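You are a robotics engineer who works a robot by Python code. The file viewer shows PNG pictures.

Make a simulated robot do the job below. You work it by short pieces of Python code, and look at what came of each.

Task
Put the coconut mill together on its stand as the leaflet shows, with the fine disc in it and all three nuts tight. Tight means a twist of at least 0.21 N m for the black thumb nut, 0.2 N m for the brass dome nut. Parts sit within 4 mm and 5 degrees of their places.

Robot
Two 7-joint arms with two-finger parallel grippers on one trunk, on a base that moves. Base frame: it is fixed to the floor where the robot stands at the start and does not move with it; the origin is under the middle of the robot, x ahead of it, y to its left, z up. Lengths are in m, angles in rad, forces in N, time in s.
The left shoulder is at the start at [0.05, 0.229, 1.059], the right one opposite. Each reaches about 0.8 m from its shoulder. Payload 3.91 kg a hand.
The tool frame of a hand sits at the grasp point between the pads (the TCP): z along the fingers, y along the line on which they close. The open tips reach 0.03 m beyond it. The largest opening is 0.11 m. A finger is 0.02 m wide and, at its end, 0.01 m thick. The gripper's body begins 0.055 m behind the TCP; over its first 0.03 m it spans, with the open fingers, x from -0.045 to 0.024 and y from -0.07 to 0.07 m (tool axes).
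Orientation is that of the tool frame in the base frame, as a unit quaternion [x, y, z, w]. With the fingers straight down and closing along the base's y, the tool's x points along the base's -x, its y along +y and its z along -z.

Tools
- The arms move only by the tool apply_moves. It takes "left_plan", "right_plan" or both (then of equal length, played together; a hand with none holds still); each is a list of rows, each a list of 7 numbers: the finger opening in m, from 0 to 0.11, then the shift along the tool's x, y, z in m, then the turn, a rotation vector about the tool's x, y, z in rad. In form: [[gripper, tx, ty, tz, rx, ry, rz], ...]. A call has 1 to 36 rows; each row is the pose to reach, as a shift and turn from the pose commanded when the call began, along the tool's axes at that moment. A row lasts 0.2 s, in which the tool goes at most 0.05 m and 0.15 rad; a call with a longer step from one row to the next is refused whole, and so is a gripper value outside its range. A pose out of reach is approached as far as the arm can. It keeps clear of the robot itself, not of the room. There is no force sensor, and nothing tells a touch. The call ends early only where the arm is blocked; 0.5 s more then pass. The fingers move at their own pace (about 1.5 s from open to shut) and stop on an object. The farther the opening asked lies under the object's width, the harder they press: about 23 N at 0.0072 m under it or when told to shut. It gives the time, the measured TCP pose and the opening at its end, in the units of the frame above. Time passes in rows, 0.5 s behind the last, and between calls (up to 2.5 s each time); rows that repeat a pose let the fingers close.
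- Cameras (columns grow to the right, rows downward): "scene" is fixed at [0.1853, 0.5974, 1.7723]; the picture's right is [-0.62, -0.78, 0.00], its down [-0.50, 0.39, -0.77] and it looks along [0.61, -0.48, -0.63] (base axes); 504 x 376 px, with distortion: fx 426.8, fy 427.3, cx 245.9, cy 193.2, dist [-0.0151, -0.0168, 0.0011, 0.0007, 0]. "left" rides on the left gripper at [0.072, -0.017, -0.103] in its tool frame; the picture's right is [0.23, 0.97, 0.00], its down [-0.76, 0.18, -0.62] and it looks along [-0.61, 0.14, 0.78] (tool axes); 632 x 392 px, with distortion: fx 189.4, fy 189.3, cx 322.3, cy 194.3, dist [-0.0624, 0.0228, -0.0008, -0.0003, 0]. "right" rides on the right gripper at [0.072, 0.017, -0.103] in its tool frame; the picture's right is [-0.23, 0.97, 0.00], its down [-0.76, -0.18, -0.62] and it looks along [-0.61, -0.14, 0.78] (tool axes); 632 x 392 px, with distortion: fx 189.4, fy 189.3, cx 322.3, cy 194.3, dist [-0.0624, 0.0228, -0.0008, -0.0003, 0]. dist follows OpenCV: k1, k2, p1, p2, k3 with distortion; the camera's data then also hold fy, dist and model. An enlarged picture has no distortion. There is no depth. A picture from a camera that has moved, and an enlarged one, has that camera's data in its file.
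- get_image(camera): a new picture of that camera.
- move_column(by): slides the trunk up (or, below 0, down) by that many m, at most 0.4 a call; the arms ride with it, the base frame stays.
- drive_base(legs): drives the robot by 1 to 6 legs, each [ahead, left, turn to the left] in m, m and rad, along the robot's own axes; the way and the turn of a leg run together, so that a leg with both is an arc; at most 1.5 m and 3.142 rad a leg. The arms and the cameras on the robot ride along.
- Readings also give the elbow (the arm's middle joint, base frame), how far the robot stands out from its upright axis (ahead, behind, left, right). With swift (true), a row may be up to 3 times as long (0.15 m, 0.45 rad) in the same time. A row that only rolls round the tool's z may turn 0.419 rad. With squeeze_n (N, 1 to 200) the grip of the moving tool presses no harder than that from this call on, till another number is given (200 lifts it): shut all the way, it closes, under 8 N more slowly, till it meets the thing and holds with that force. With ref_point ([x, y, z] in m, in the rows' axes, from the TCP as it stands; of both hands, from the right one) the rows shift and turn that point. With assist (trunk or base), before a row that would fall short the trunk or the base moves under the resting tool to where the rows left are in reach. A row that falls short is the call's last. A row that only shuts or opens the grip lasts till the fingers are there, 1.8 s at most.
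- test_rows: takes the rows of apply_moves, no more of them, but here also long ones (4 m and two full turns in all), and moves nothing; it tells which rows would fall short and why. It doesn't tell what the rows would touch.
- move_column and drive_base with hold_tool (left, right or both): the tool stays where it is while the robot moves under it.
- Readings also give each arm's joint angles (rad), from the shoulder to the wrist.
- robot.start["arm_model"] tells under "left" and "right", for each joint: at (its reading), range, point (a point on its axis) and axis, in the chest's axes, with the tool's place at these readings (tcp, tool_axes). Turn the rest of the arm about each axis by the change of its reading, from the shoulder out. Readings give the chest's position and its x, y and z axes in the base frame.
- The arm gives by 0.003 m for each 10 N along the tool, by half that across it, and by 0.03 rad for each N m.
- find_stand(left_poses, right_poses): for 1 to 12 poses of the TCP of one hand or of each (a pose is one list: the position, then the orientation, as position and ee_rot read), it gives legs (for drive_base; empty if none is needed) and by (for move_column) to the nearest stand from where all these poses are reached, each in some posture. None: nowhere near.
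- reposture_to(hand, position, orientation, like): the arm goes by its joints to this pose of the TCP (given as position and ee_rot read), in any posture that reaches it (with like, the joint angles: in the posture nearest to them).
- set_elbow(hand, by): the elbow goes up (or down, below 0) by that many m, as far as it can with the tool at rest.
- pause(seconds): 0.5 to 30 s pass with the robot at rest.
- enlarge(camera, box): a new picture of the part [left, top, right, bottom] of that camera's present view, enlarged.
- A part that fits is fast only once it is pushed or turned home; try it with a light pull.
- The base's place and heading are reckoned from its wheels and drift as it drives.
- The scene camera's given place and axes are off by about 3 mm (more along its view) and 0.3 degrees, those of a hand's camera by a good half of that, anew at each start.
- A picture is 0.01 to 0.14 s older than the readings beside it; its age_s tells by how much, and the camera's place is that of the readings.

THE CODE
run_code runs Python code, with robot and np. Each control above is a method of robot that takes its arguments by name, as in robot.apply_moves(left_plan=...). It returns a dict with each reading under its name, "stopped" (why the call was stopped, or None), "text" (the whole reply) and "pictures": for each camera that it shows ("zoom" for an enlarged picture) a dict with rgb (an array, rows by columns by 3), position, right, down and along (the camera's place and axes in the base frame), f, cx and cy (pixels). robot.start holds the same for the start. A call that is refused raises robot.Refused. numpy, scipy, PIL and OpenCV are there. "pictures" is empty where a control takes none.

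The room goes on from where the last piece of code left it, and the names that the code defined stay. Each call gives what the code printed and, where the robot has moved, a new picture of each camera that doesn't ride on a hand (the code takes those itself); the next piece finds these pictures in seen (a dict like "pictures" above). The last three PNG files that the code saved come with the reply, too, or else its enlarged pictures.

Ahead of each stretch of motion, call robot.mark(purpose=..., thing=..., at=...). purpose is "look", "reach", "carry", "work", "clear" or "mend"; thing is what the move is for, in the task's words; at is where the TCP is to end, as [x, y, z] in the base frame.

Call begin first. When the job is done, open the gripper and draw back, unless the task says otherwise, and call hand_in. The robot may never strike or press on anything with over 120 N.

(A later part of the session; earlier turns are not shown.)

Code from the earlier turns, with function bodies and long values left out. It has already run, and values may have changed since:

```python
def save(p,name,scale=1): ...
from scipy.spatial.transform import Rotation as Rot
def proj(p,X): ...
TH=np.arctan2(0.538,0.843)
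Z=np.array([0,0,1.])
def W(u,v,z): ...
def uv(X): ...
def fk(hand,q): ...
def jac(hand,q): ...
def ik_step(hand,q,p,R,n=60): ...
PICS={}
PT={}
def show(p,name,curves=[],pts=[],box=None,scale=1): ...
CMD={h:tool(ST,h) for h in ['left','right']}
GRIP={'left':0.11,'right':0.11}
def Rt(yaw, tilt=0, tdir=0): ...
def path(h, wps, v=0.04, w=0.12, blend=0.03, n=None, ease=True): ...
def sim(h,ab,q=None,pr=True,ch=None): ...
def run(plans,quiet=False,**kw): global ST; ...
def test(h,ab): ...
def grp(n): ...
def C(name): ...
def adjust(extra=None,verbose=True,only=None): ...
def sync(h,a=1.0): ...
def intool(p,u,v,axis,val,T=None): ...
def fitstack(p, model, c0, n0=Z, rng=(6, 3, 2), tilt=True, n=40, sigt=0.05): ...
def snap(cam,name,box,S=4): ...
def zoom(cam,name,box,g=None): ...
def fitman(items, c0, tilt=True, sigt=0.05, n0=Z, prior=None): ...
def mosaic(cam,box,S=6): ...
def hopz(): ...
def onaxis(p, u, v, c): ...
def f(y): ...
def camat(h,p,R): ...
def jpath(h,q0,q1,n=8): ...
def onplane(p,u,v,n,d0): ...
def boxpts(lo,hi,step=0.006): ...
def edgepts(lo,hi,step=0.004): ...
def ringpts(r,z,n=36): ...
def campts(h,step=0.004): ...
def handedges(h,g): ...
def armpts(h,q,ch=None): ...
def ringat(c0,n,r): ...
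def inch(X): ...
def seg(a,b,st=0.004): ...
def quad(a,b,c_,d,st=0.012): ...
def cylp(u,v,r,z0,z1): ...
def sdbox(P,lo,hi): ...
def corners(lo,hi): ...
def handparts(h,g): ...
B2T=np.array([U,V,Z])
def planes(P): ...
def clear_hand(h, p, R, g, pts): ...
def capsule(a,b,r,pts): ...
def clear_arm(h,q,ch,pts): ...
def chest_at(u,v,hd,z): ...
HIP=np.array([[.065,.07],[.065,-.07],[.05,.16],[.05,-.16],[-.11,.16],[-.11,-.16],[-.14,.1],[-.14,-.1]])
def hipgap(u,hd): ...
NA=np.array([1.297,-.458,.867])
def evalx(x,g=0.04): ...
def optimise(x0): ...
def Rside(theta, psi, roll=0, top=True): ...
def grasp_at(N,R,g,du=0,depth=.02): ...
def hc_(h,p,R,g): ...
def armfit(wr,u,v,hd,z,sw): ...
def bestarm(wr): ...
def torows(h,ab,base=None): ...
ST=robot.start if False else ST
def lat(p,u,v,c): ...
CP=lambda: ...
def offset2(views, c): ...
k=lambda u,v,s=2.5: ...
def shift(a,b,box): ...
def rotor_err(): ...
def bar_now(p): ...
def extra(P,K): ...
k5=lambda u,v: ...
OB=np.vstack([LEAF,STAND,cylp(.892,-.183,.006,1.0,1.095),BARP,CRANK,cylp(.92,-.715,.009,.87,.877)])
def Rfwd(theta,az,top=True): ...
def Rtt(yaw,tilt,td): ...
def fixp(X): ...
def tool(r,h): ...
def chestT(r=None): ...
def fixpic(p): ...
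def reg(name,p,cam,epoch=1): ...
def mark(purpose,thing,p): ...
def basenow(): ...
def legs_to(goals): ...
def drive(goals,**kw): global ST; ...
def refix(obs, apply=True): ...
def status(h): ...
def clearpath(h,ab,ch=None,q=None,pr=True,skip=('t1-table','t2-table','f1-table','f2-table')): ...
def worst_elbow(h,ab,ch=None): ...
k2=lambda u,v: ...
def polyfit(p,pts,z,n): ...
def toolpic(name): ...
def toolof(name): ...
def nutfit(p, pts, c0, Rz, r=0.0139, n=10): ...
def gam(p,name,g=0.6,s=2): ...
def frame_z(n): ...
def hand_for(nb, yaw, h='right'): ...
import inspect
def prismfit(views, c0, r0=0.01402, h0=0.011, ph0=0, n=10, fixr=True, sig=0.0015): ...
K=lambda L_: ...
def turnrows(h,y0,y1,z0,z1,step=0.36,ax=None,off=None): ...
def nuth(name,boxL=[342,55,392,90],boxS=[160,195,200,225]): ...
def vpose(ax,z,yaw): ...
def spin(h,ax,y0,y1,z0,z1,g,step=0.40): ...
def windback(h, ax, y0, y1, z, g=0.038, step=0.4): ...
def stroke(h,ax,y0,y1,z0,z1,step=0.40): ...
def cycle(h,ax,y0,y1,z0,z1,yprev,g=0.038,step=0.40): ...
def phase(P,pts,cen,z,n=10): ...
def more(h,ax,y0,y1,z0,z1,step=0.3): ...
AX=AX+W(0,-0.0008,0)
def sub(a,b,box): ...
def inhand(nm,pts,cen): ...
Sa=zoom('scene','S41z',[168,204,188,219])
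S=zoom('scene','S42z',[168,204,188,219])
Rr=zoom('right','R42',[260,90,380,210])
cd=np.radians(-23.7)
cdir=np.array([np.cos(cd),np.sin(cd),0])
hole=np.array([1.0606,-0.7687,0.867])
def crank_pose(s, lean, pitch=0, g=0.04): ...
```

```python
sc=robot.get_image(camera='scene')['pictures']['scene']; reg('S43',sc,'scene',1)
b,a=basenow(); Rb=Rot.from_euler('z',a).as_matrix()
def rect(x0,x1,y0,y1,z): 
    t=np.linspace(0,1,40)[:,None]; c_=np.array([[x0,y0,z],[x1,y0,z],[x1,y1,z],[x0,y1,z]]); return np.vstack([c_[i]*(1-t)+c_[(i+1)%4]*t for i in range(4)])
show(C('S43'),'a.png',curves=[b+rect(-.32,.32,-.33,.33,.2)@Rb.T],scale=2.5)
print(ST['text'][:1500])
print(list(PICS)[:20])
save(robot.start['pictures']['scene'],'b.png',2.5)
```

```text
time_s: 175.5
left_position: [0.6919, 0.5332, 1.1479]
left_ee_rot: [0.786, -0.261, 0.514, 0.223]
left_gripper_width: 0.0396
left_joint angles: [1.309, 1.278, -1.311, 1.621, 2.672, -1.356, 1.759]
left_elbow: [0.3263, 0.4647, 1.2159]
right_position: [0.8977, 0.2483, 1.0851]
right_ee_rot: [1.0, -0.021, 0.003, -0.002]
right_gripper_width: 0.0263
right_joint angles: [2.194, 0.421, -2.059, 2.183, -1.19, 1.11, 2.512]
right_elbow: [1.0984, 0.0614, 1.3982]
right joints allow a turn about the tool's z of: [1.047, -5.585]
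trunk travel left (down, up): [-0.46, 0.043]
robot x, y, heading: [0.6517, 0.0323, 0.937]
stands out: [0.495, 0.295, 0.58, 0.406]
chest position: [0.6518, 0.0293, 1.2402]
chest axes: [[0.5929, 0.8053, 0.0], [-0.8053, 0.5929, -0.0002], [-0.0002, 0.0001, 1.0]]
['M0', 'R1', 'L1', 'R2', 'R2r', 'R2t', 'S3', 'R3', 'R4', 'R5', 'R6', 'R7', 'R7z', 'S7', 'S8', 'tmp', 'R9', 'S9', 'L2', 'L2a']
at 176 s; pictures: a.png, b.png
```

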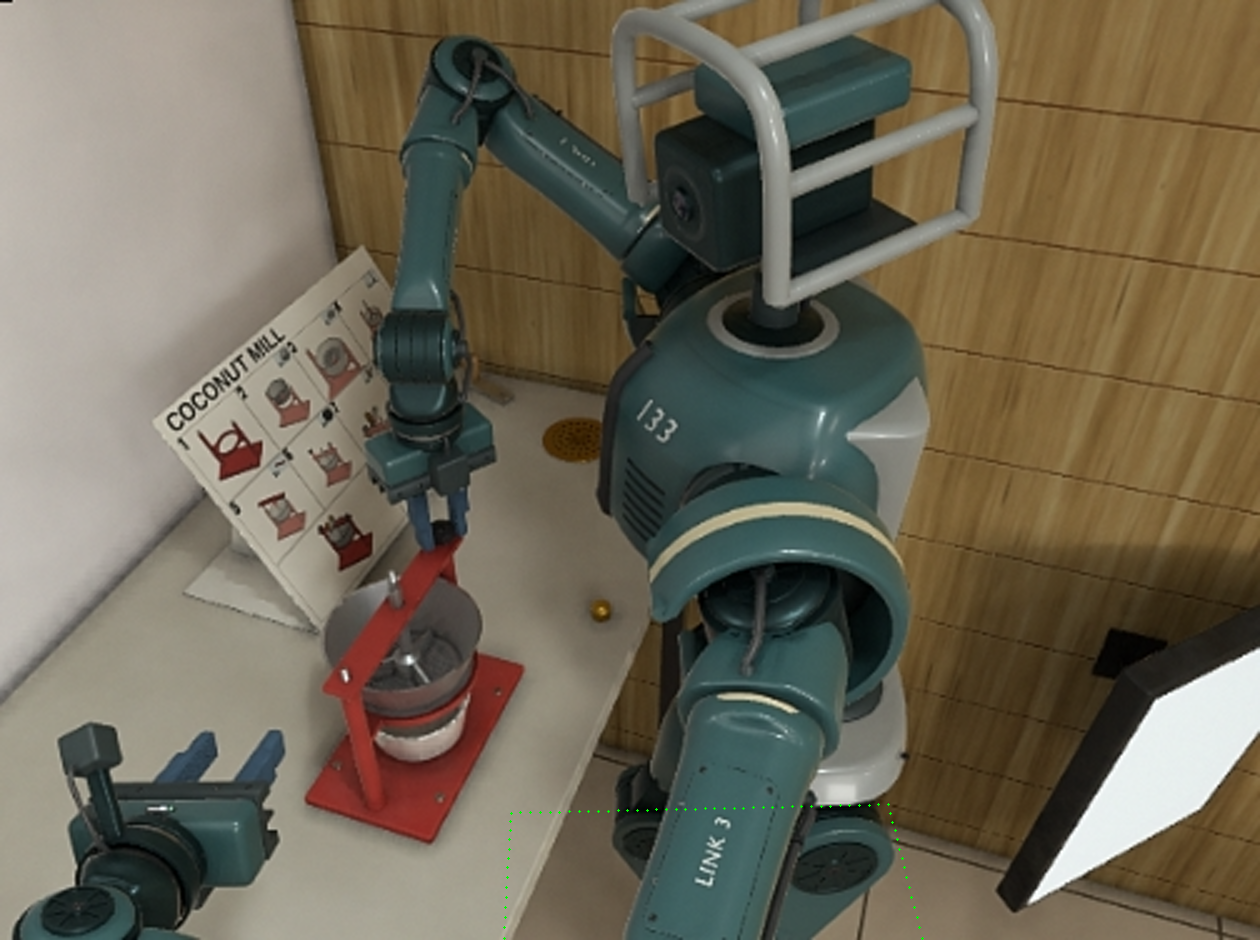

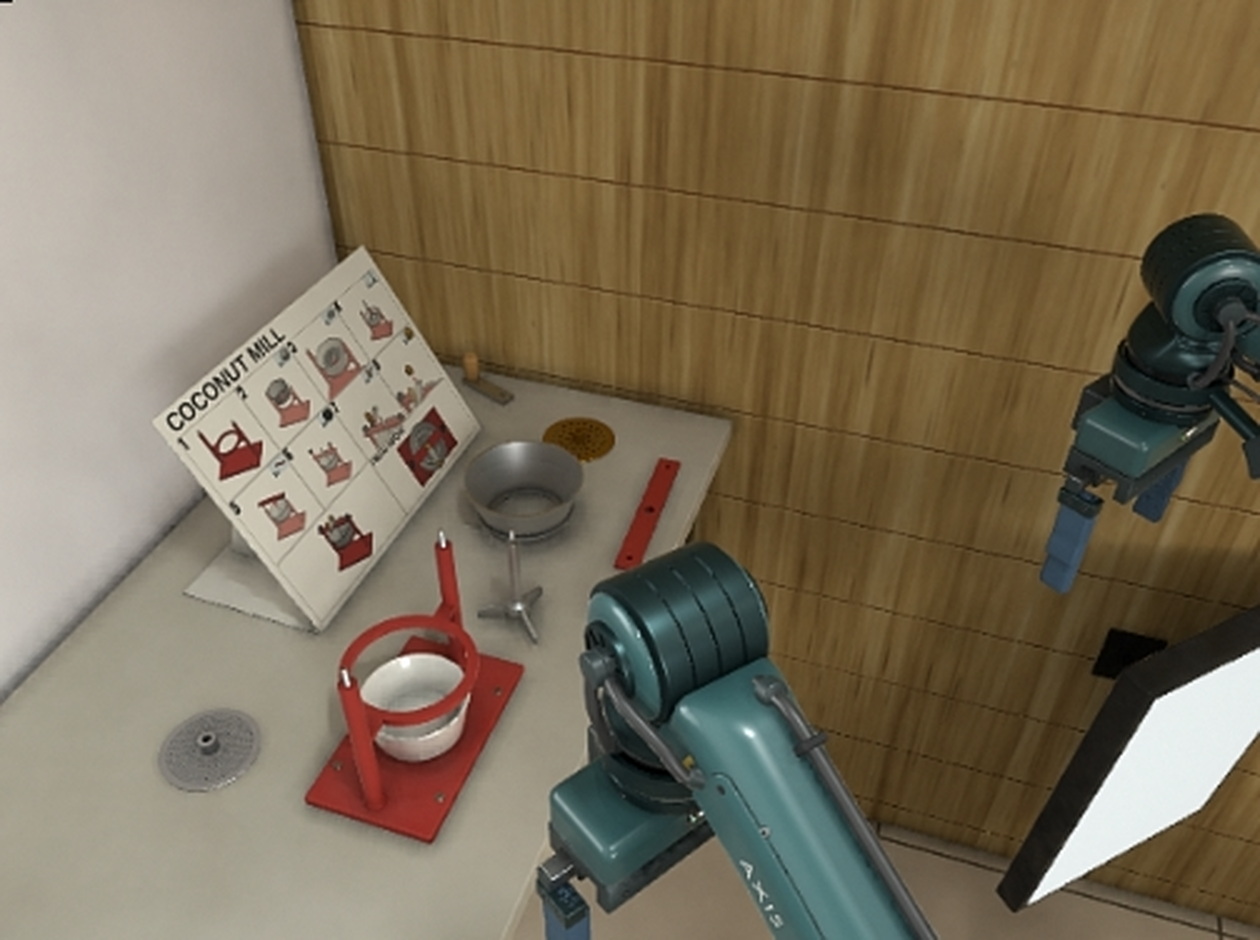

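```python
print({k_:v_ for k_,v_ in robot.start.items() if k_ not in('pictures','arm_model','text')})
print(NA)
def fetchpath(th=54,psi=1.5,du=-.004,g=.04):
    R=Rside(th,psi); p=grasp_at(NA,R,g,du=du); return p,R
p,R=fetchpath(); print(p,R, hc_('left',p,R,.04))
for th in (45,50,54,58,62,66):
    for psi in (-4,-2,0,2,4):
        best=max((hc_('left',grasp_at(NA,Rside(th,psi),.04,du=du),Rside(th,psi),.04)+(du,)) for du in (-.004,-.002,0,.002))
        print(th,psi,'%.1f %s %.3f'%(best[0]*1000,best[1],best[2]),end=' | ')
    print()
```

```text
{'stopped': None, 'time_s': 0.0, 'left_position': [0.4124, 0.3864, 1.2479], 'left_ee_rot': [0.001, 1.0, 0.0, 0.0], 'left_gripper_width': 0.11, 'left_joint angles': [-0.325, 2.508, 0.606, 1.056, 2.351, -2.011, 0.119], 'left_elbow': [0.1461, 0.402, 1.2995], 'right_position': [0.4155, -0.0362, 1.2682], 'right_ee_rot': [0.001, 1.0, 0.001, 0.001], 'right_gripper_width': 0.11, 'right_joint angles': [2.569, 0.033, -1.977, 0.831, -0.597, 2.011, -2.328], 'right_elbow': [0.2264, -0.2207, 1.318], 'trunk travel left (down, up)': [-0.279, 0.224], 'robot x, y, heading': [-0.0027, -0.0021, -0.003], 'stands out': [0.463, 0.295, 0.475, 0.295], 'chest position': [-0.0005, -0.0003, 1.0598], 'chest axes': [[1.0, 0.0, 0.0], [0.0, 1.0, 0.0], [0.0, 0.0, 1.0]]}
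[ 1.297 -0.458  0.867]
[ 1.2926 -0.4418  0.8867] [[ 0.0154 -0.9997  0.0212]
 [-0.5876 -0.0262 -0.8087]
 [ 0.809   0.     -0.5878]] (np.float64(0.005883517615236971), 'body')
45 -4 0.9 body-wall -0.004 | 45 -2 4.4 body-wall -0.004 | 45 0 8.0 body-wall -0.004 | 45 2 9.3 body-wall -0.004 | 45 4 9.3 body -0.004 | 
50 -4 0.5 body-wall -0.004 | 50 -2 4.2 body-wall -0.004 | 50 0 8.0 body-wall -0.004 | 50 2 8.1 body -0.004 | 50 4 7.1 body-wall 0.000 | 
54 -4 0.3 body-wall -0.004 | 54 -2 4.1 body-wall -0.004 | 54 0 8.0 body-wall -0.004 | 54 2 7.0 body -0.002 | 54 4 6.0 body 0.000 | 
58 -4 0.0 body-wall -0.004 | 58 -2 4.0 body-wall -0.004 | 58 0 6.0 body-wall -0.002 | 58 2 5.8 body-wall 0.000 | 58 4 5.3 body 0.002 | 
62 -4 -0.2 body-wall -0.004 | 62 -2 3.9 body-wall -0.004 | 62 0 5.0 body -0.002 | 62 2 4.0 body-wall 0.002 | 62 4 2.9 body 0.002 | 
66 -4 -0.3 body-wall -0.004 | 66 -2 3.8 body-wall -0.004 | 66 0 4.0 body-wall 0.000 | 66 2 3.1 body 0.002 | 66 4 0.5 body 0.002 |
at 176 s; pictures: none, as the robot has not moved
```

```python
np.set_printoptions(suppress=True,linewidth=200)
pl,Rl=tool(ST,'left'); print(uv(pl),(B2T@Rl).round(2))
def simdrive(h,pose,goals,z=1.24,q=None,n=8,pr=True):
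    q=np.array(ST[h+'_joint angles'] if q is None else q); b,a=basenow(); cur=np.r_[uv(b)[:2],np.degrees(a-TH)]
    for g_ in goals:
        for s in np.linspace(0,1,n+1)[1:]:
            x=cur+s*(np.array(g_)-cur); c_,Rc=chest_at(*x,z); q,e=ik_step(h,q,Rc.T@(pose[0]-c_),Rc.T@pose[1])
        cur=np.array(g_,float)
        if pr: print(g_,q.round(2),'el',uv(c_+Rc@fk(h,q)[2][3]).round(2),'err %.4f'%e)
    return q
def pathfrom(h,start,g0,wps,**k_):
    old=(CMD[h],GRIP[h]); CMD[h]=start; GRIP[h]=g0
    try: return path(h,wps,**k_)
    finally: CMD[h],GRIP[h]=old
T2B=lambda p,R:(B2T.T@p,B2T.T@R)
Rg=Rside(48,1.5); pg=grasp_at(NA,Rg,.04,du=-.004); print(pg)
for goal in [(0.52,-0.15,-60),(0.515,-0.10,-65),(0.51,-0.10,-72),(0.51,-0.18,-72)]:
    q=simdrive('left',(pl,Rl),[(0.535,-0.22,-5),goal])
    for zc in (1.15,):
        ch=chest_at(*goal,zc)
        wps=[(*T2B(np.array([1.2,-0.15,1.02]),Rg),.04),(*T2B(pg+[0,.13,.05],Rg),.04),(*T2B(pg+[0,0.03,.025],Rg),.04),(*T2B(pg,Rg),.04)]
        ab=pathfrom('left',(pl+Z*(zc-1.24),Rl),.04,wps,v=.04)
        clearpath('left',ab,ch=ch,q=q)
```

```text
[0.8724 0.0755 1.1479] [[ 0.18 -0.95  0.25]
 [-0.33 -0.3  -0.89]
 [ 0.92  0.08 -0.37]]
[ 1.2926 -0.4431  0.8885]
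(0.535, -0.22, -5) [ 1.23  1.97 -1.41  2.14  2.84 -1.    1.67] el [0.54 0.3  1.28] err 0.0000
(0.52, -0.15, -60) [ 1.53  2.57 -1.8   1.33  2.86 -1.47  1.47] el [0.78 0.23 1.25] err 0.2388
t1 104 !228; t1 85 !196; t1 65 !156; t1 62 !116; f1 78 !77; t1 87 !37; t1 99; t1 117; upper 133; t1 116; t1 94; t1 72; t1 63; body-wall 53; body-wall 35; body-wall 19; body-wall 10; upper 9; upper -1; upper -4; upper -1 
  q [ 1.15  0.82 -0.99  0.43  2.01 -1.01  1.9 ] el [ 1.034 -0.151  1.068]
(0.535, -0.22, -5) [ 1.23  1.97 -1.41  2.14  2.84 -1.    1.67] el [0.54 0.3  1.28] err 0.0000
(0.515, -0.1, -65) [ 1.41  2.57 -1.92  2.33  2.86 -0.38  1.57] el [0.81 0.25 1.27] err 0.2622
t1 104 !248; t1 85 !211; t1 65 !170; t1 62 !129; f1 78 !88; t1 87 !48; t1 99 !8; t1 117; f1 140; t1 116; t1 94; t1 72; t1 63; body-wall 53; body-wall 35; body-wall 19; body-wall 10; body-wall 9; upper 1; upper 0; fore -6 !7 
  q [ 1.19  0.77 -0.87  0.24  1.91 -1.04  1.85] el [ 1.023 -0.163  1.075]
(0.535, -0.22, -5) [ 1.23  1.97 -1.41  2.14  2.84 -1.    1.67] el [0.54 0.3  1.28] err 0.0000
(0.51, -0.1, -72) [ 1.61  2.57 -1.88  0.54  2.86 -2.01  1.28] el [0.84 0.22 1.23] err 0.2841
t1 104 !280; t1 85 !259; t1 65 !219; t1 62 !177; f1 78 !135; t1 87 !95; t1 99 !54; t1 117 !14; upper 135; t1 116; t1 94; t1 72; t1 63; body-wall 53; body-wall 35; body-wall 19; body-wall 10; body-wall 9; body-wall 9; upper 4; fore 0 
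  q [ 1.11  1.02 -1.15  0.41  2.28 -0.97  1.86] el [ 1.036 -0.152  1.079]
(0.535, -0.22, -5) [ 1.23  1.97 -1.41  2.14  2.84 -1.    1.67] el [0.54 0.3  1.28] err 0.0000
(0.51, -0.18, -72) [ 1.62  2.57 -1.92  0.51  2.86 -2.01  1.24] el [0.84 0.14 1.22] err 0.2386
upper 94 !232; t1 85 !219; t1 65 !207; t1 62 !185; f1 78 !154; t1 87 !118; t1 99 !80; upper 117 !42; upper 119 !3; upper 111; t1 94; t1 72; t1 63; body-wall 53; body-wall 35; body-wall 19; body-wall 10; body-wall 9; body-wall 9; upper 7; upper 1 
  q [ 1.07  1.33 -1.44  0.77  2.62 -0.85  1.79] el [ 1.051 -0.143  1.108]
at 176 s; pictures: none, as the robot has not moved
```

```python
OBn=OB[(OB[:,1]>-0.5)&(OB[:,0]>0.8)]
print(len(OBn), OB[(OB[:,0]<1.0)&(OB[:,2]>1.06)].round(3)[::3])
def family(h,p,R,ch,q0,n=14,step=0.12):
    # walk the self-motion both ways
    c_,Rc=ch; P=Rc.T@(p-c_); Rr_=Rc.T@R; q,e=ik_step(h,q0,P,Rr_); out=[]
    if e>1e-3: return out
    out.append(q)
    for sg in (1,-1):
        qq=q.copy(); prev=None
        for i in range(n):
            J=jac(h,qq)[2]; nv=np.linalg.svd(J)[2][-1]
            if prev is None: nv=nv*np.sign(nv[2])*sg
            elif nv@prev<0: nv=-nv
            prev=nv; qq,e=ik_step(h,qq+nv*step*2,P,Rr_,n=10)
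            if e>1e-3: break
            out.append(qq.copy())
    return out
q00=np.array([1.07,1.33,-1.44,0.77,2.62,-0.85,1.79])
import itertools,time
t0=time.time(); res=[]
for th in (48,56):
  Rg=Rside(th,1.); pg=grasp_at(NA,Rg,.04,du=-.003,depth=.022); P_,R_=T2B(pg,Rg)
  for (u,hd) in ((0.505,-75),(0.525,-75)):
    for v in (-0.26,-0.2,-0.14,-0.08):
      for zc in (1.13,1.17,1.21):
        ch=chest_at(u,v,hd,zc); best=None
        for q in family('left',P_,R_,ch,q00,n=6):
            ca=clear_arm('left',q,ch,OBn)[2]; ca.pop('flange'); k_=min(ca,key=ca.get)
            if best is None or ca[k_]>best[0]: best=(ca[k_],k_,q)
        if best: res.append((round(best[0]*1000),best[1],th,u,v,hd,zc,best[2].round(2).tolist()))
print(time.time()-t0)
for r in sorted(res,key=lambda r:-r[0])[:25]: print(r)
```

```text
3001 [[ 0.896 -0.089  1.066]
 [ 0.889 -0.086  1.066]
 [ 0.892 -0.093  1.066]
 [ 0.896 -0.274  1.066]
 [ 0.889 -0.277  1.066]
 [ 0.896 -0.28   1.066]
 [ 0.892 -0.177  1.063]
 [ 0.888 -0.187  1.063]
 [ 0.898 -0.183  1.074]
 [ 0.888 -0.179  1.074]
 [ 0.892 -0.189  1.074]
 [ 0.896 -0.179  1.084]
 [ 0.886 -0.183  1.084]
 [ 0.896 -0.187  1.084]
 [ 0.892 -0.177  1.095]
 [ 0.888 -0.187  1.095]]
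3.0556912422180176
(26, 'upper', 56, 0.525, -0.14, -75, 1.17, [0.67, 1.3, -1.02, 0.76, 2.75, -0.79, 1.62])
(23, 'upper', 56, 0.525, -0.08, -75, 1.17, [1.04, 1.12, -1.44, 0.52, 2.86, -0.82, 1.61])
(20, 'fore', 56, 0.525, -0.14, -75, 1.21, [0.46, 1.09, -0.41, 0.6, 2.28, -0.91, 1.66])
(17, 'fore', 56, 0.525, -0.2, -75, 1.21, [0.13, 1.23, -0.34, 0.75, 2.58, -0.87, 1.56])
(14, 'fore', 48, 0.525, -0.14, -75, 1.17, [0.46, 1.18, -0.36, 0.77, 1.99, -0.95, 1.98])
(13, 'fore', 48, 0.525, -0.14, -75, 1.13, [1.26, 1.39, -1.64, 0.86, 2.62, -0.8, 1.87])
(10, 'fore', 48, 0.525, -0.08, -75, 1.17, [0.88, 1.05, -0.72, 0.51, 2.0, -0.96, 1.92])
(10, 'fore', 56, 0.525, -0.26, -75, 1.21, [-0.28, 1.21, 0.12, 0.82, 2.52, -0.94, 1.53])
(10, 'upper', 56, 0.525, -0.14, -75, 1.13, [1.02, 1.41, -1.44, 0.87, 2.86, -0.76, 1.65])
(9, 'fore', 48, 0.525, -0.08, -75, 1.13, [1.46, 1.17, -1.99, 0.64, 2.85, -0.81, 1.82])
(8, 'upper', 56, 0.505, -0.14, -75, 1.17, [0.89, 1.22, -1.28, 0.52, 2.86, -0.91, 1.55])
(8, 'upper', 56, 0.525, -0.2, -75, 1.17, [0.12, 1.41, -0.54, 0.88, 2.86, -0.8, 1.53])
(6, 'fore', 48, 0.525, -0.2, -75, 1.17, [0.19, 1.42, -0.53, 0.91, 2.55, -0.82, 1.78])
(6, 'upper', 56, 0.525, -0.26, -75, 1.17, [-0.67, 1.39, 0.24, 0.94, 2.86, -0.86, 1.47])
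(5, 'fore', 48, 0.525, -0.14, -75, 1.21, [0.55, 1.13, -0.53, 0.64, 2.13, -0.91, 1.83])
(5, 'upper', 56, 0.505, -0.14, -75, 1.13, [1.0, 1.32, -1.36, 0.67, 2.81, -0.88, 1.65])
(3, 'upper', 48, 0.505, -0.14, -75, 1.13, [1.25, 1.31, -1.62, 0.67, 2.67, -0.9, 1.8])
(3, 'fore', 48, 0.525, -0.2, -75, 1.21, [0.13, 1.2, -0.14, 0.8, 2.15, -0.93, 1.82])
(3, 'fore', 56, 0.505, -0.2, -75, 1.21, [0.41, 1.18, -0.55, 0.51, 2.57, -1.0, 1.5])
(0, 'upper', 48, 0.505, -0.14, -75, 1.17, [0.75, 1.16, -0.69, 0.54, 2.16, -1.0, 1.83])
(0, 'upper', 56, 0.505, -0.26, -75, 1.17, [-0.23, 1.39, -0.18, 0.77, 2.86, -0.96, 1.46])
(0, 'upper', 56, 0.525, -0.08, -75, 1.13, [1.22, 1.22, -1.63, 0.67, 2.86, -0.78, 1.69])
(-3, 'fore', 48, 0.505, -0.2, -75, 1.17, [0.55, 1.37, -0.86, 0.73, 2.57, -0.91, 1.72])
(-3, 'fore', 48, 0.525, -0.26, -75, 1.13, [1.05, 1.68, -1.6, 1.06, 2.86, -0.82, 1.63])
(-3, 'fore', 56, 0.505, -0.26, -75, 1.21, [0.0, 1.17, 0.02, 0.61, 2.38, -1.07, 1.51])
at 176 s; pictures: none, as the robot has not moved
```

```python
from scipy.optimize import minimize
def evalcfg(u,v,hd,zc,th,psi,q0,du=-.003,depth=.023,full=False):
    Rg=Rside(th,psi); pg=grasp_at(NA,Rg,.038,du=du,depth=depth); P_,R_=T2B(pg,Rg); ch=chest_at(u,v,hd,zc); rows=[]
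    for q in family('left',P_,R_,ch,q0,n=8,step=0.1):
        ca=clear_arm('left',q,ch,OBn)[2]; ca.pop('flange'); k_=min(ca,key=ca.get); rows.append((ca[k_],k_,q,uv(ch[0]+ch[1]@fk('left',q)[2][3])))
    if full: return rows
    return max(rows,key=lambda r:r[0]) if rows else (-1,'',None,None)
qalt=np.array([0.67,1.3,-1.02,0.76,2.75-np.pi,0.79,1.62-np.pi])
t0=time.time()
for gap in (0.05,0.035,0.02):
    res=[]
    for hd in (-65,-78,-90):
        u=.727-gap-(.727-hipgap(0,hd))
        for v in (-0.17,-0.13,-0.09):
            for zc in (1.15,1.18,1.21):
                for th in (52,58):
                    r=evalcfg(u,v,hd,zc,th,1,qalt)
                    if r[2] is not None: res.append((round(r[0]*1000),r[1],round(u,3),v,hd,zc,th,r[2].round(2).tolist(),r[3].round(3).tolist()))
    print(gap,time.time()-t0)
    for r in sorted(res,key=lambda r:-r[0])[:6]: print('  ',r)
```

```text
0.05 3.1188488006591797
   (19, 'fore', np.float64(0.51), -0.09, -78, 1.15, 58, [1.22, 1.22, -1.92, 0.52, 0.17, 0.88, -1.69], [1.046, -0.145, 1.1])
   (16, 'upper', np.float64(0.51), -0.13, -78, 1.18, 58, [0.78, 1.27, -1.28, 0.55, -0.09, 0.89, -1.69], [1.045, -0.151, 1.105])
   (16, 'fore', np.float64(0.517), -0.09, -90, 1.18, 58, [-0.09, 1.39, -0.48, 0.6, 0.03, 0.87, -1.74], [1.049, -0.152, 1.114])
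   (14, 'fore', np.float64(0.51), -0.09, -78, 1.18, 58, [0.89, 1.09, -1.16, 0.31, -0.34, 0.96, -1.62], [1.032, -0.161, 1.086])
   (13, 'upper', np.float64(0.51), -0.17, -78, 1.18, 58, [0.63, 1.38, -1.24, 0.67, 0.05, 0.88, -1.78], [1.049, -0.159, 1.12])
   (13, 'fore', np.float64(0.51), -0.09, -78, 1.15, 52, [1.05, 1.22, -1.4, 0.52, -0.42, 0.89, -1.43], [1.046, -0.14, 1.091])
0.035 6.527973175048828
   (29, 'fore', np.float64(0.525), -0.09, -78, 1.18, 58, [0.78, 1.21, -1.14, 0.59, -0.28, 0.81, -1.59], [1.057, -0.124, 1.097])
   (28, 'fore', np.float64(0.525), -0.13, -78, 1.18, 58, [0.54, 1.32, -0.96, 0.73, -0.22, 0.79, -1.64], [1.061, -0.125, 1.107])
   (27, 'fore', np.float64(0.526), -0.17, -65, 1.18, 58, [0.99, 1.09, -1.34, 0.63, -0.34, 0.83, -1.6], [1.053, -0.129, 1.096])
   (27, 'upper', np.float64(0.532), -0.09, -90, 1.18, 58, [-0.49, 1.33, 0.11, 0.77, -0.24, 0.79, -1.64], [1.063, -0.124, 1.107])
   (26, 'fore', np.float64(0.525), -0.09, -78, 1.15, 58, [1.35, 1.29, -2.07, 0.7, 0.22, 0.77, -1.72], [1.066, -0.127, 1.118])
   (25, 'upper', np.float64(0.526), -0.17, -65, 1.15, 58, [1.34, 1.15, -1.94, 0.74, 0.03, 0.79, -1.68], [1.063, -0.126, 1.111])
0.02 10.134312391281128
   (30, 'wrist', np.float64(0.541), -0.17, -65, 1.18, 58, [0.96, 1.16, -1.34, 0.79, -0.32, 0.75, -1.58], [1.07, -0.11, 1.103])
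   (30, 'wrist', np.float64(0.541), -0.17, -65, 1.21, 58, [0.74, 1.04, -0.9, 0.67, -0.63, 0.82, -1.54], [1.057, -0.121, 1.092])
   (30, 'wrist', np.float64(0.541), -0.13, -65, 1.18, 58, [1.09, 1.04, -1.5, 0.65, -0.26, 0.76, -1.58], [1.068, -0.111, 1.101])
   (30, 'wrist', np.float64(0.54), -0.13, -78, 1.18, 58, [0.28, 1.34, -0.65, 0.87, -0.32, 0.72, -1.58], [1.075, -0.106, 1.106])
   (30, 'wrist', np.float64(0.54), -0.13, -78, 1.21, 58, [0.21, 1.19, -0.37, 0.76, -0.6, 0.79, -1.54], [1.063, -0.115, 1.095])
   (30, 'wrist', np.float64(0.54), -0.09, -78, 1.18, 58, [0.64, 1.27, -0.99, 0.75, -0.34, 0.73, -1.55], [1.074, -0.103, 1.1])
at 176 s; pictures: none, as the robot has not moved
```

```python
r=robot.get_image(camera='right')['pictures']['right']; reg('R43',r,'right',1)
arc=np.array([W(0.55+0.72*np.cos(a),-0.24+0.72*np.sin(a),1.1) for a in np.radians(np.linspace(0,100,40))])
show(C('R43'),'a.png',curves=[arc],scale=2)
save(PICS['L1'],'b.png',2) if PICS['L1']['rgb'].shape[1]<700 else save(PICS['L1'],'b.png',0.5)
save(robot.start['pictures']['left'],'c.png',2) if 'left' in robot.start['pictures'] else None
```

```text
Traceback (most recent call last):
  File "code123", line 3, in <module>
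    show(C('R43'),'a.png',curves=[arc],scale=2)
    ~~~~^^^^^^^^^^^^^^^^^^^^^^^^^^^^^^^^^^^^^^^
  File "code14", line 48, in show
    for a in T(proj(p,c)): cv2.circle(im,(int(round(a[0])),int(round(a[1]))),1,(0,255,0),-1)
                           ~~~~~~~~~~^^^^^^^^^^^^^^^^^^^^^^^^^^^^^^^^^^^^^^^^^^^^^^^^^^^^^^^
cv2.error: OpenCV(4.12.0) :-1: error: (-5:Bad argument) in function 'circle'
> Overload resolution failed:
>  - Can't parse 'center'. Sequence item with index 0 has a wrong type
>  - Can't parse 'center'. Sequence item with index 0 has a wrong type
at 176 s; pictures: none, as the robot has not moved
```

```python
ok=np.array([X for X in arc if (X-C('R43')['position'])@C('R43')['along']>0.2 and np.abs(proj(C('R43'),X)).max()<2000])
show(C('R43'),'a.png',curves=[ok] if len(ok) else [],scale=2)
save(PICS['L1'],'b.png',2 if PICS['L1']['rgb'].shape[1]<700 else 0.5)
if 'left' in robot.start['pictures']: save(robot.start['pictures']['left'],'c.png',2)
print(uv(PICS['L1']['position']),uv(PICS['L1']['along']))
```

```text
[0.8596 0.1321 1.3497] [ 0.6053  0.1491 -0.7819]
at 176 s; pictures: a.png, b.png, c.png
```

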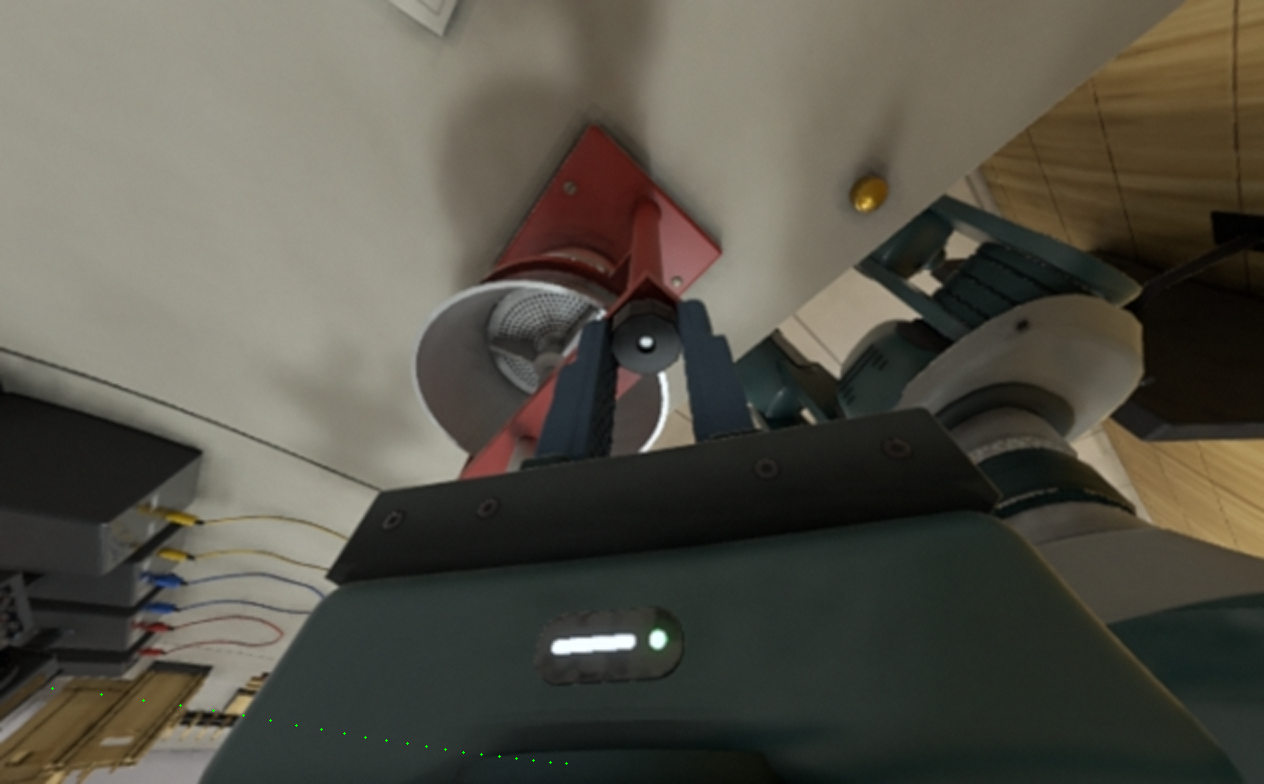

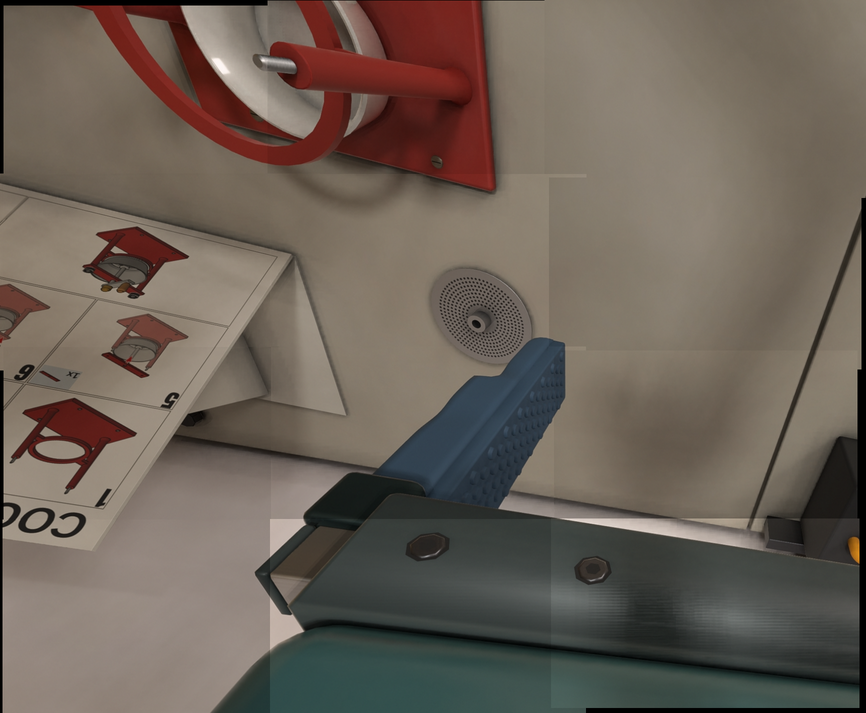

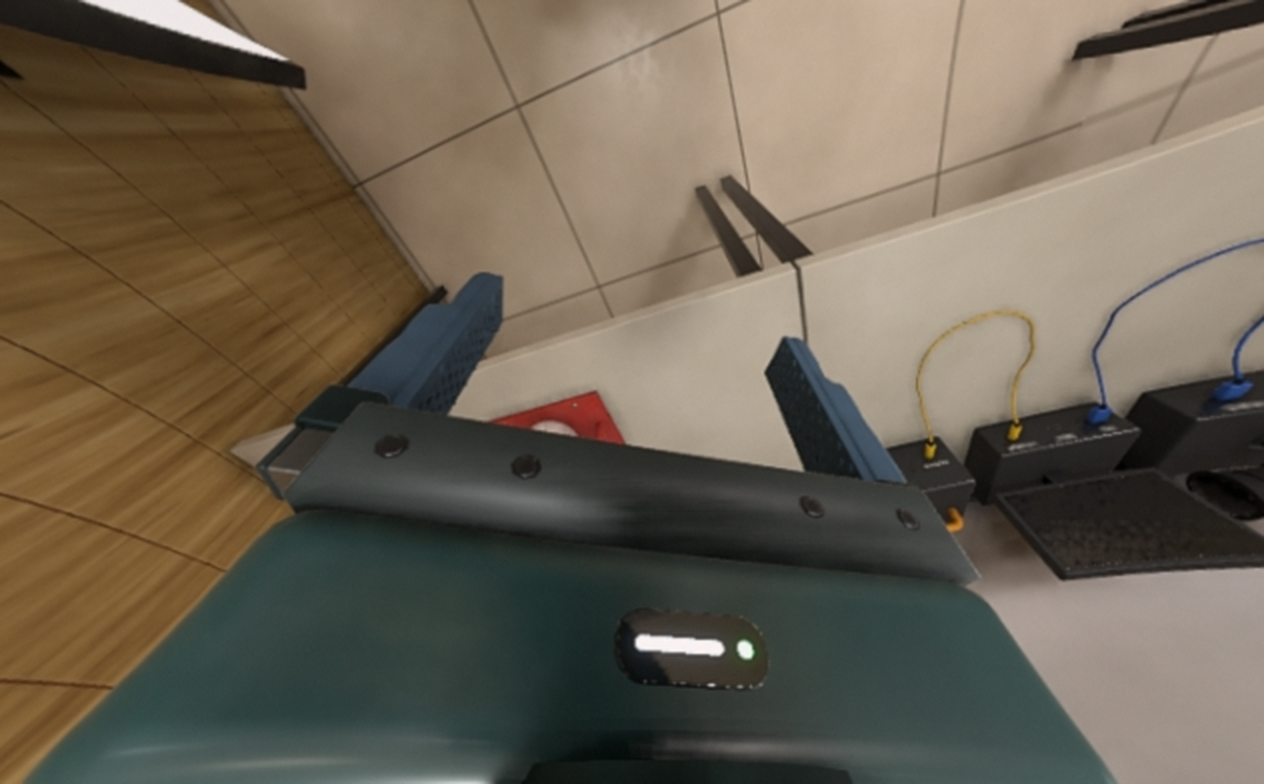

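```python
GOAL=(0.526,-0.15,-70); ZC=1.18; chG=chest_at(*GOAL,ZC)
Rg=Rside(57,1); pg=grasp_at(NA,Rg,.038,du=-.003,depth=.023); print(pg,hc_('left',pg,Rg,.038))
rows=evalcfg(*GOAL,ZC,57,1,qalt,full=True)
for r in sorted(rows,key=lambda r:r[2][2]): print(round(r[0]*1000),r[1],r[2].round(2),r[3].round(3))
qb=max(rows,key=lambda r:r[0])[2]
# walk backwards out of the corridor
back=[(*T2B(pg+[0,0.03,.02],Rg),.038),(*T2B(pg+[-.003,.14,.06],Rg),.038),(*T2B(np.array([1.26,-0.19,1.03]),Rg),.038),(*T2B(np.array([1.14,-0.15,1.10]),Rg),.038)]
ab=pathfrom('left',T2B(pg,Rg),.038,back,v=.03); o=clearpath('left',ab,ch=chG,q=qb)
for x in o[::3]+o[-1:]: print(x[0].round(2),x[1].round(3))
qpre=o[-1][0]
c_,Rc=chestT(); pp,RR,_,_=fk('left',qpre); print('pre-pose now',uv(c_+Rc@pp))
jpath('left',np.array(ST['left_joint angles']),qpre)
```

```text
[ 1.2937 -0.4387  0.8857] (np.float64(0.005016906980453624), 'body')
14 fore [ 1.36  1.16 -2.21  0.68  0.37  0.81 -1.83] [ 1.065 -0.149  1.139]
17 fore [ 1.29  1.17 -2.06  0.68  0.25  0.8  -1.79] [ 1.064 -0.144  1.133]
19 fore [ 1.22  1.18 -1.92  0.68  0.14  0.79 -1.75] [ 1.064 -0.139  1.128]
21 fore [ 1.15  1.19 -1.77  0.68  0.03  0.79 -1.71] [ 1.063 -0.135  1.122]
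23 fore [ 1.08  1.2  -1.62  0.68 -0.07  0.79 -1.67] [ 1.062 -0.132  1.116]
25 fore [ 1.    1.19 -1.48  0.68 -0.18  0.79 -1.63] [ 1.061 -0.128  1.11 ]
26 fore [ 0.93  1.19 -1.33  0.68 -0.28  0.8  -1.59] [ 1.059 -0.126  1.104]
28 fore [ 0.86  1.18 -1.18  0.68 -0.39  0.81 -1.55] [ 1.058 -0.123  1.098]
29 fore [ 0.79  1.17 -1.03  0.68 -0.5   0.82 -1.52] [ 1.056 -0.122  1.091]
24 upper [ 0.73  1.15 -0.89  0.68 -0.61  0.84 -1.48] [ 1.053 -0.121  1.083]
20 upper [ 0.67  1.13 -0.74  0.68 -0.73  0.86 -1.44] [ 1.051 -0.12   1.075]
15 upper [ 0.62  1.1  -0.6   0.68 -0.85  0.89 -1.41] [ 1.048 -0.121  1.067]
11 upper [ 0.58  1.07 -0.46  0.68 -0.97  0.92 -1.38] [ 1.044 -0.122  1.059]
6 upper [ 0.55  1.03 -0.32  0.68 -1.1   0.95 -1.36] [ 1.04  -0.125  1.05 ]
0 upper [ 0.53  0.99 -0.18  0.68 -1.23  0.99 -1.34] [ 1.036 -0.129  1.041]
-7 upper [ 0.52  0.95 -0.05  0.68 -1.37  1.04 -1.32] [ 1.031 -0.134  1.033]
-13 upper [ 0.52  0.9   0.08  0.68 -1.5   1.08 -1.31] [ 1.026 -0.141  1.025]
body 5; body 5; body-wall 9; body-wall 9; body-wall 10; body-wall 12; body-wall 16; body-wall 22; body-wall 29; body-wall 35; body-wall 46; t1 64; t1 66; t1 75; t2 83; t2 92; t2 96 
  q [ 0.55  2.51 -1.51  1.84  0.46  0.99 -2.08] el [0.903 0.066 1.384]
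[ 0.77  1.2  -1.03  0.72 -0.49  0.82 -1.51] [ 1.057 -0.114  1.095]
[ 0.55  1.46 -0.98  0.96 -0.25  0.8  -1.6 ] [ 1.058 -0.048  1.142]
[ 0.38  1.73 -1.1   1.12  0.19  0.87 -1.85] [ 1.047 -0.01   1.212]
[ 0.43  1.97 -1.32  1.28  0.39  0.98 -1.97] [1.02  0.017 1.276]
[ 0.5   2.23 -1.44  1.55  0.45  0.99 -2.04] [0.972 0.046 1.335]
[ 0.55  2.49 -1.5   1.82  0.46  0.99 -2.07] [0.91  0.064 1.38 ]
[ 0.55  2.51 -1.51  1.84  0.46  0.99 -2.08] [0.903 0.066 1.384]
pre-pose now [0.5567 0.2874 1.1601]
0.0 tcp [0.872 0.074 1.148] z [ 0.25 -0.89 -0.37] el [0.53 0.21 1.22] wr [0.83 0.24 1.22]
0.12 tcp [0.868 0.16  1.072] z [ 0.52 -0.6  -0.61] el [0.48 0.21 1.22] wr [0.77 0.28 1.19]
0.25 tcp [0.832 0.258 1.025] z [ 0.64 -0.21 -0.74] el [0.43 0.2  1.24] wr [0.71 0.3  1.17]
0.38 tcp [0.774 0.344 1.016] z [ 0.66  0.17 -0.73] el [0.4  0.18 1.26] wr [0.65 0.31 1.16]
0.5 tcp [0.713 0.401 1.041] z [ 0.67  0.43 -0.61] el [0.37 0.16 1.29] wr [0.59 0.32 1.16]
0.62 tcp [0.664 0.42  1.082] z [ 0.72  0.53 -0.45] el [0.35 0.14 1.33] wr [0.53 0.32 1.17]
0.75 tcp [0.628 0.401 1.122] z [ 0.8   0.47 -0.37] el [0.33 0.11 1.36] wr [0.48 0.31 1.19]
0.88 tcp [0.596 0.353 1.147] z [ 0.87  0.28 -0.41] el [0.33 0.08 1.4 ] wr [0.43 0.3  1.22]
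1.0 tcp [0.557 0.287 1.16 ] z [ 0.84  0.03 -0.54] el [0.34 0.05 1.44] wr [0.4  0.28 1.26]
at 176 s; pictures: none, as the robot has not moved
```

```python
def carry_pose(pose,chA,chB):
    return chB[0]+chB[1]@chA[1].T@(pose[0]-chA[0]), chB[1]@chA[1].T@pose[1]
def fam_report(h,pose,ch,q,n=14):
    out=family(h,*pose,ch,q,n=n,step=.1)
    for q_ in sorted(out,key=lambda q:uv(ch[0]+ch[1]@fk(h,q)[2][3])[2])[::2]:
        ca=clear_arm(h,q_,ch,OBn)[2]; k_=min(ca,key=ca.get); print('   ',q_.round(2),uv(ch[0]+ch[1]@fk(h,q_)[2][3]).round(3),k_,round(ca[k_]*1000))
for pre in ([1.14,-0.15,1.10],[1.18,-0.19,1.10]):
    pose=T2B(np.array(pre),Rg); now=carry_pose(pose,chG,chestT()); print('now',uv(now[0]))
    ab=path('left',[(*now,.038)],v=.045); o=sim('left',ab,pr=False); print(o[-1][0].round(2),o[-1][1].round(3),max(x[3] for x in o))
    fw=[(*T2B(np.array([1.26,-0.19,1.03]),Rg),.038),(*T2B(pg+[-.003,.14,.06],Rg),.038),(*T2B(pg+[0,0.03,.02],Rg),.038),(*T2B(pg,Rg),.038)]
    ab=pathfrom('left',pose,.038,fw,v=.03); o=clearpath('left',ab,ch=chG,q=o[-1][0])
    for x in o[::3]+o[-1:]: print(x[0].round(2),x[1].round(3))
```

```text
now [0.5567 0.2874 1.1601]
[ 1.27  2.47 -1.49  1.84  2.75 -0.97  1.78] [0.252 0.023 1.309] 8.665673578282937e-06
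t2 92; t2 83; t1 75; t1 66; t1 64; body-wall 46; body-wall 35; body-wall 29; body-wall 22; body-wall 16; body-wall 12; body-wall 10 !15; body-wall 9 !31; body-wall 9 !49; body 5 !68; body 5 !82; body 5 !88 
  q [ 2.11  1.55 -2.57  1.29  2.86 -0.55  1.68] el [ 1.057 -0.035  1.175]
[ 1.28  2.44 -1.5   1.82  2.75 -0.97  1.77] [0.887 0.156 1.246]
[ 1.32  2.2  -1.58  1.55  2.74 -0.98  1.7 ] [0.949 0.123 1.222]
[ 1.38  1.95 -1.71  1.28  2.79 -0.97  1.61] [1.003 0.072 1.195]
[ 1.65  1.73 -2.06  1.12  2.86 -0.88  1.55] [1.038 0.016 1.168]
[ 2.14  1.63 -2.57  1.16  2.86 -0.72  1.6 ] [ 1.051 -0.016  1.163]
[ 2.11  1.56 -2.57  1.28  2.86 -0.57  1.67] [ 1.057 -0.033  1.174]
[ 2.11  1.55 -2.57  1.29  2.86 -0.55  1.68] [ 1.057 -0.035  1.175]
now [0.5961 0.328  1.1601]
[ 1.25  2.29 -1.44  1.72  2.72 -0.94  1.84] [0.276 0.072 1.302] 7.9895364559005e-06
t2 51; t1 51; t1 51; body-wall 58; body-wall 42; body-wall 34; body-wall 27; body-wall 21; body-wall 15; body-wall 11; body-wall 10 !16; body-wall 9 !33; body-wall 8 !50; body 5 !68; body 5 !83; body 5 !88 
  q [ 2.11  1.55 -2.57  1.29  2.86 -0.55  1.68] el [ 1.057 -0.035  1.175]
[ 1.26  2.27 -1.45  1.69  2.72 -0.94  1.83] [0.933 0.131 1.239]
[ 1.34  2.08 -1.61  1.4   2.75 -1.    1.68] [0.977 0.099 1.21 ]
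[ 1.41  1.87 -1.78  1.23  2.83 -0.92  1.58] [1.018 0.052 1.187]
[ 2.15  1.67 -2.56  1.06  2.86 -0.85  1.55] [ 1.047 -0.006  1.156]
[ 2.13  1.6  -2.57  1.21  2.86 -0.66  1.63] [ 1.054 -0.023  1.167]
[ 2.11  1.55 -2.57  1.29  2.86 -0.55  1.68] [ 1.057 -0.035  1.175]
[ 2.11  1.55 -2.57  1.29  2.86 -0.55  1.68] [ 1.057 -0.035  1.175]
at 176 s; pictures: none, as the robot has not moved
```

```python
pose=T2B(np.array([1.16,-0.16,1.10]),Rg)
fw=[(*T2B(np.array([1.265,-0.20,1.02]),Rg),.038),(*T2B(pg+[-.003,.14,.06],Rg),.038),(*T2B(pg+[0,0.03,.02],Rg),.038),(*T2B(pg,Rg),.038)]
abF=pathfrom('left',pose,.038,fw,v=.03)
fam=family('left',*pose,chG,qpre,n=16,step=.1)
fam=sorted(fam,key=lambda q:uv(chG[0]+chG[1]@fk('left',q)[2][3])[2])
for q_ in fam[::2]:
    o=sim('left',abF,q_,pr=False,ch=chG); cl=[min(clear_arm('left',x[0],chG,OBn)[2].values()) for x in o]
    print(q_.round(2),uv(chG[0]+chG[1]@fk('left',q_)[2][3]).round(2),'->',o[-1][0].round(2),o[-1][1].round(3),round(min(cl)*1000),'%.3f'%o[-1][3])
```

```text
[ 2.52  2.36 -1.59  1.77 -1.34  1.69 -0.76] [0.94 0.07 1.01] -> [ 2.97  2.26 -2.57  1.34 -1.5   1.07 -1.04] [ 0.985 -0.019  0.992] -24 0.107
[ 2.23  2.36 -1.56  1.77 -1.17  1.49 -0.83] [0.92 0.11 1.05] -> [ 2.97  2.26 -2.57  1.34 -1.5   1.07 -1.04] [ 0.985 -0.019  0.992] -24 0.107
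[ 1.95  2.36 -1.53  1.77 -0.99  1.3  -0.93] [0.91 0.14 1.11] -> [ 1.45  1.12 -2.46  0.68  0.58  0.84 -1.9 ] [ 1.064 -0.161  1.147] 8 0.000
[ 1.67  2.37 -1.51  1.77 -0.78  1.15 -1.06] [0.9  0.16 1.16] -> [ 1.45  1.12 -2.46  0.68  0.58  0.83 -1.9 ] [ 1.064 -0.161  1.147] 9 0.000
[ 1.42  2.38 -1.49  1.77 -0.55  1.03 -1.23] [0.9  0.16 1.21] -> [ 1.36  1.16 -2.21  0.68  0.37  0.81 -1.83] [ 1.065 -0.15   1.139] 14 0.000
[ 1.18  2.4  -1.47  1.77 -0.31  0.95 -1.42] [0.9  0.14 1.26] -> [ 1.2   1.19 -1.87  0.68  0.11  0.79 -1.74] [ 1.064 -0.138  1.126] 20 0.000
[ 0.96  2.42 -1.46  1.77 -0.05  0.92 -1.63] [0.9  0.12 1.31] -> [ 1.03  1.2  -1.54  0.68 -0.14  0.79 -1.65] [ 1.061 -0.13   1.113] 24 0.000
[-0.93  2.52 -1.58  1.77  1.58  2.   -2.62] [ 1.01 -0.23  1.32] -> [-1.15  1.98  0.12  1.03  0.81  0.71 -2.12] [ 1.067 -0.137  1.213] 9 0.047
[-0.93  2.52 -1.58  1.77  1.58  2.   -2.62] [ 1.01 -0.23  1.32] -> [-1.15  1.98  0.12  1.03  0.81  0.71 -2.12] [ 1.067 -0.137  1.213] 9 0.047
[ 0.86  2.43 -1.46  1.77  0.08  0.92 -1.74] [0.91 0.11 1.33] -> [ 0.95  1.19 -1.37  0.68 -0.26  0.8  -1.6 ] [ 1.06  -0.126  1.106] 26 0.000
[ 0.75  2.44 -1.46  1.77  0.21  0.94 -1.84] [0.91 0.1  1.35] -> [ 0.86  1.18 -1.19  0.68 -0.38  0.81 -1.56] [ 1.058 -0.124  1.098] 27 0.000
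[ 0.64  2.44 -1.46  1.77  0.34  0.96 -1.94] [0.91 0.08 1.36] -> [ 0.78  1.17 -1.02  0.68 -0.51  0.83 -1.51] [ 1.056 -0.122  1.09 ] 28 0.000
[ 0.52  2.45 -1.46  1.77  0.46  1.   -2.04] [0.92 0.06 1.38] -> [ 0.71  1.14 -0.85  0.68 -0.64  0.85 -1.47] [ 1.053 -0.12   1.081] 23 0.000
[ 0.41  2.46 -1.47  1.77  0.59  1.04 -2.14] [0.93 0.04 1.39] -> [ 0.65  1.12 -0.7   0.68 -0.77  0.87 -1.43] [ 1.05  -0.12   1.073] 18 0.000
[-0.36  2.51 -1.52  1.77  1.22  1.54 -2.54] [ 0.97 -0.13  1.4 ] -> [-1.15  1.98  0.12  1.04  0.81  0.71 -2.12] [ 1.067 -0.137  1.213] 9 0.047
[-0.23  2.51 -1.51  1.77  1.13  1.44 -2.5 ] [ 0.96 -0.1   1.41] -> [-1.15  2.06 -0.03  1.02  1.03  0.78 -2.2 ] [ 1.064 -0.158  1.221] 4 0.049
[-0.09  2.5  -1.5   1.77  1.03  1.34 -2.44] [ 0.96 -0.07  1.42] -> [-1.15  2.05 -0.02  1.03  0.99  0.78 -2.18] [ 1.064 -0.156  1.22 ] 3 0.046
at 176 s; pictures: none, as the robot has not moved
```

```python
p0,R0=CMD['right']; pe=W(0.865,-0.335,1.215)
ys=[-216,-150,-50,45]
ab=[(p0,R0,0.04)]
old=GRIP['right']; GRIP['right']=0.04
ab+=path('right',[(p0+Z*0.025,Rt(-200),.04,.02),(p0+Z*.06+(pe-p0)*[.2,.2,0],Rt(-130),.04),((p0+pe)/2+Z*.03,Rt(-40),.04),(pe,Rt(45),.04)],v=.03,w=.33); GRIP['right']=old
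print(len(ab),test('right',ab)); sim('right',ab)
mark('clear','black thumb nut',pe)
run({'right':ab},swift=True)
S=zoom('scene','S44',[160,195,200,225]); gam(S,'a.png',.7,2)
```

```text
18 every row is in reach
0 [ 2.19  0.42 -2.06  2.18 -1.19  1.11  2.51] el [ 0.96  -0.54   1.401] wr [ 0.893 -0.276  1.274] err 0.0000
3 [ 2.18  0.48 -1.95  2.17 -1.14  1.23  2.02] el [ 0.96  -0.556  1.398] wr [ 0.892 -0.278  1.304] err 0.0000
6 [ 2.12  0.55 -1.79  2.18 -1.14  1.38  1.11] el [ 0.967 -0.573  1.38 ] wr [ 0.888 -0.287  1.332] err 0.0000
9 [ 2.05  0.59 -1.63  2.19 -1.13  1.51  0.2 ] el [ 0.973 -0.584  1.362] wr [ 0.883 -0.297  1.354] err 0.0000
12 [ 1.97  0.63 -1.47  2.21 -1.11  1.64 -0.71] el [ 0.978 -0.592  1.345] wr [ 0.877 -0.31   1.375] err 0.0000
15 [ 1.89  0.65 -1.28  2.23 -1.06  1.77 -1.59] el [ 0.983 -0.598  1.328] wr [ 0.868 -0.329  1.398] err 0.0000
17 [ 1.87  0.66 -1.22  2.24 -1.04  1.82 -1.87] el [ 0.984 -0.598  1.322] wr [ 0.865 -0.335  1.405] err 0.0000
right t 179.8 tcp [ 0.8642 -0.3352  1.2154] err mm [-0.8 -0.2  0.4] mrad [ 6.  1. -5.] grip 0.0403 
   q [1.922, 0.674, -1.272, 2.241, -1.026, 1.777, -1.89] elbow [ 0.982 -0.604  1.333] chest [ 0.566 -0.327  1.24 ] stopped None
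at 180 s; pictures: scene, a.png
```

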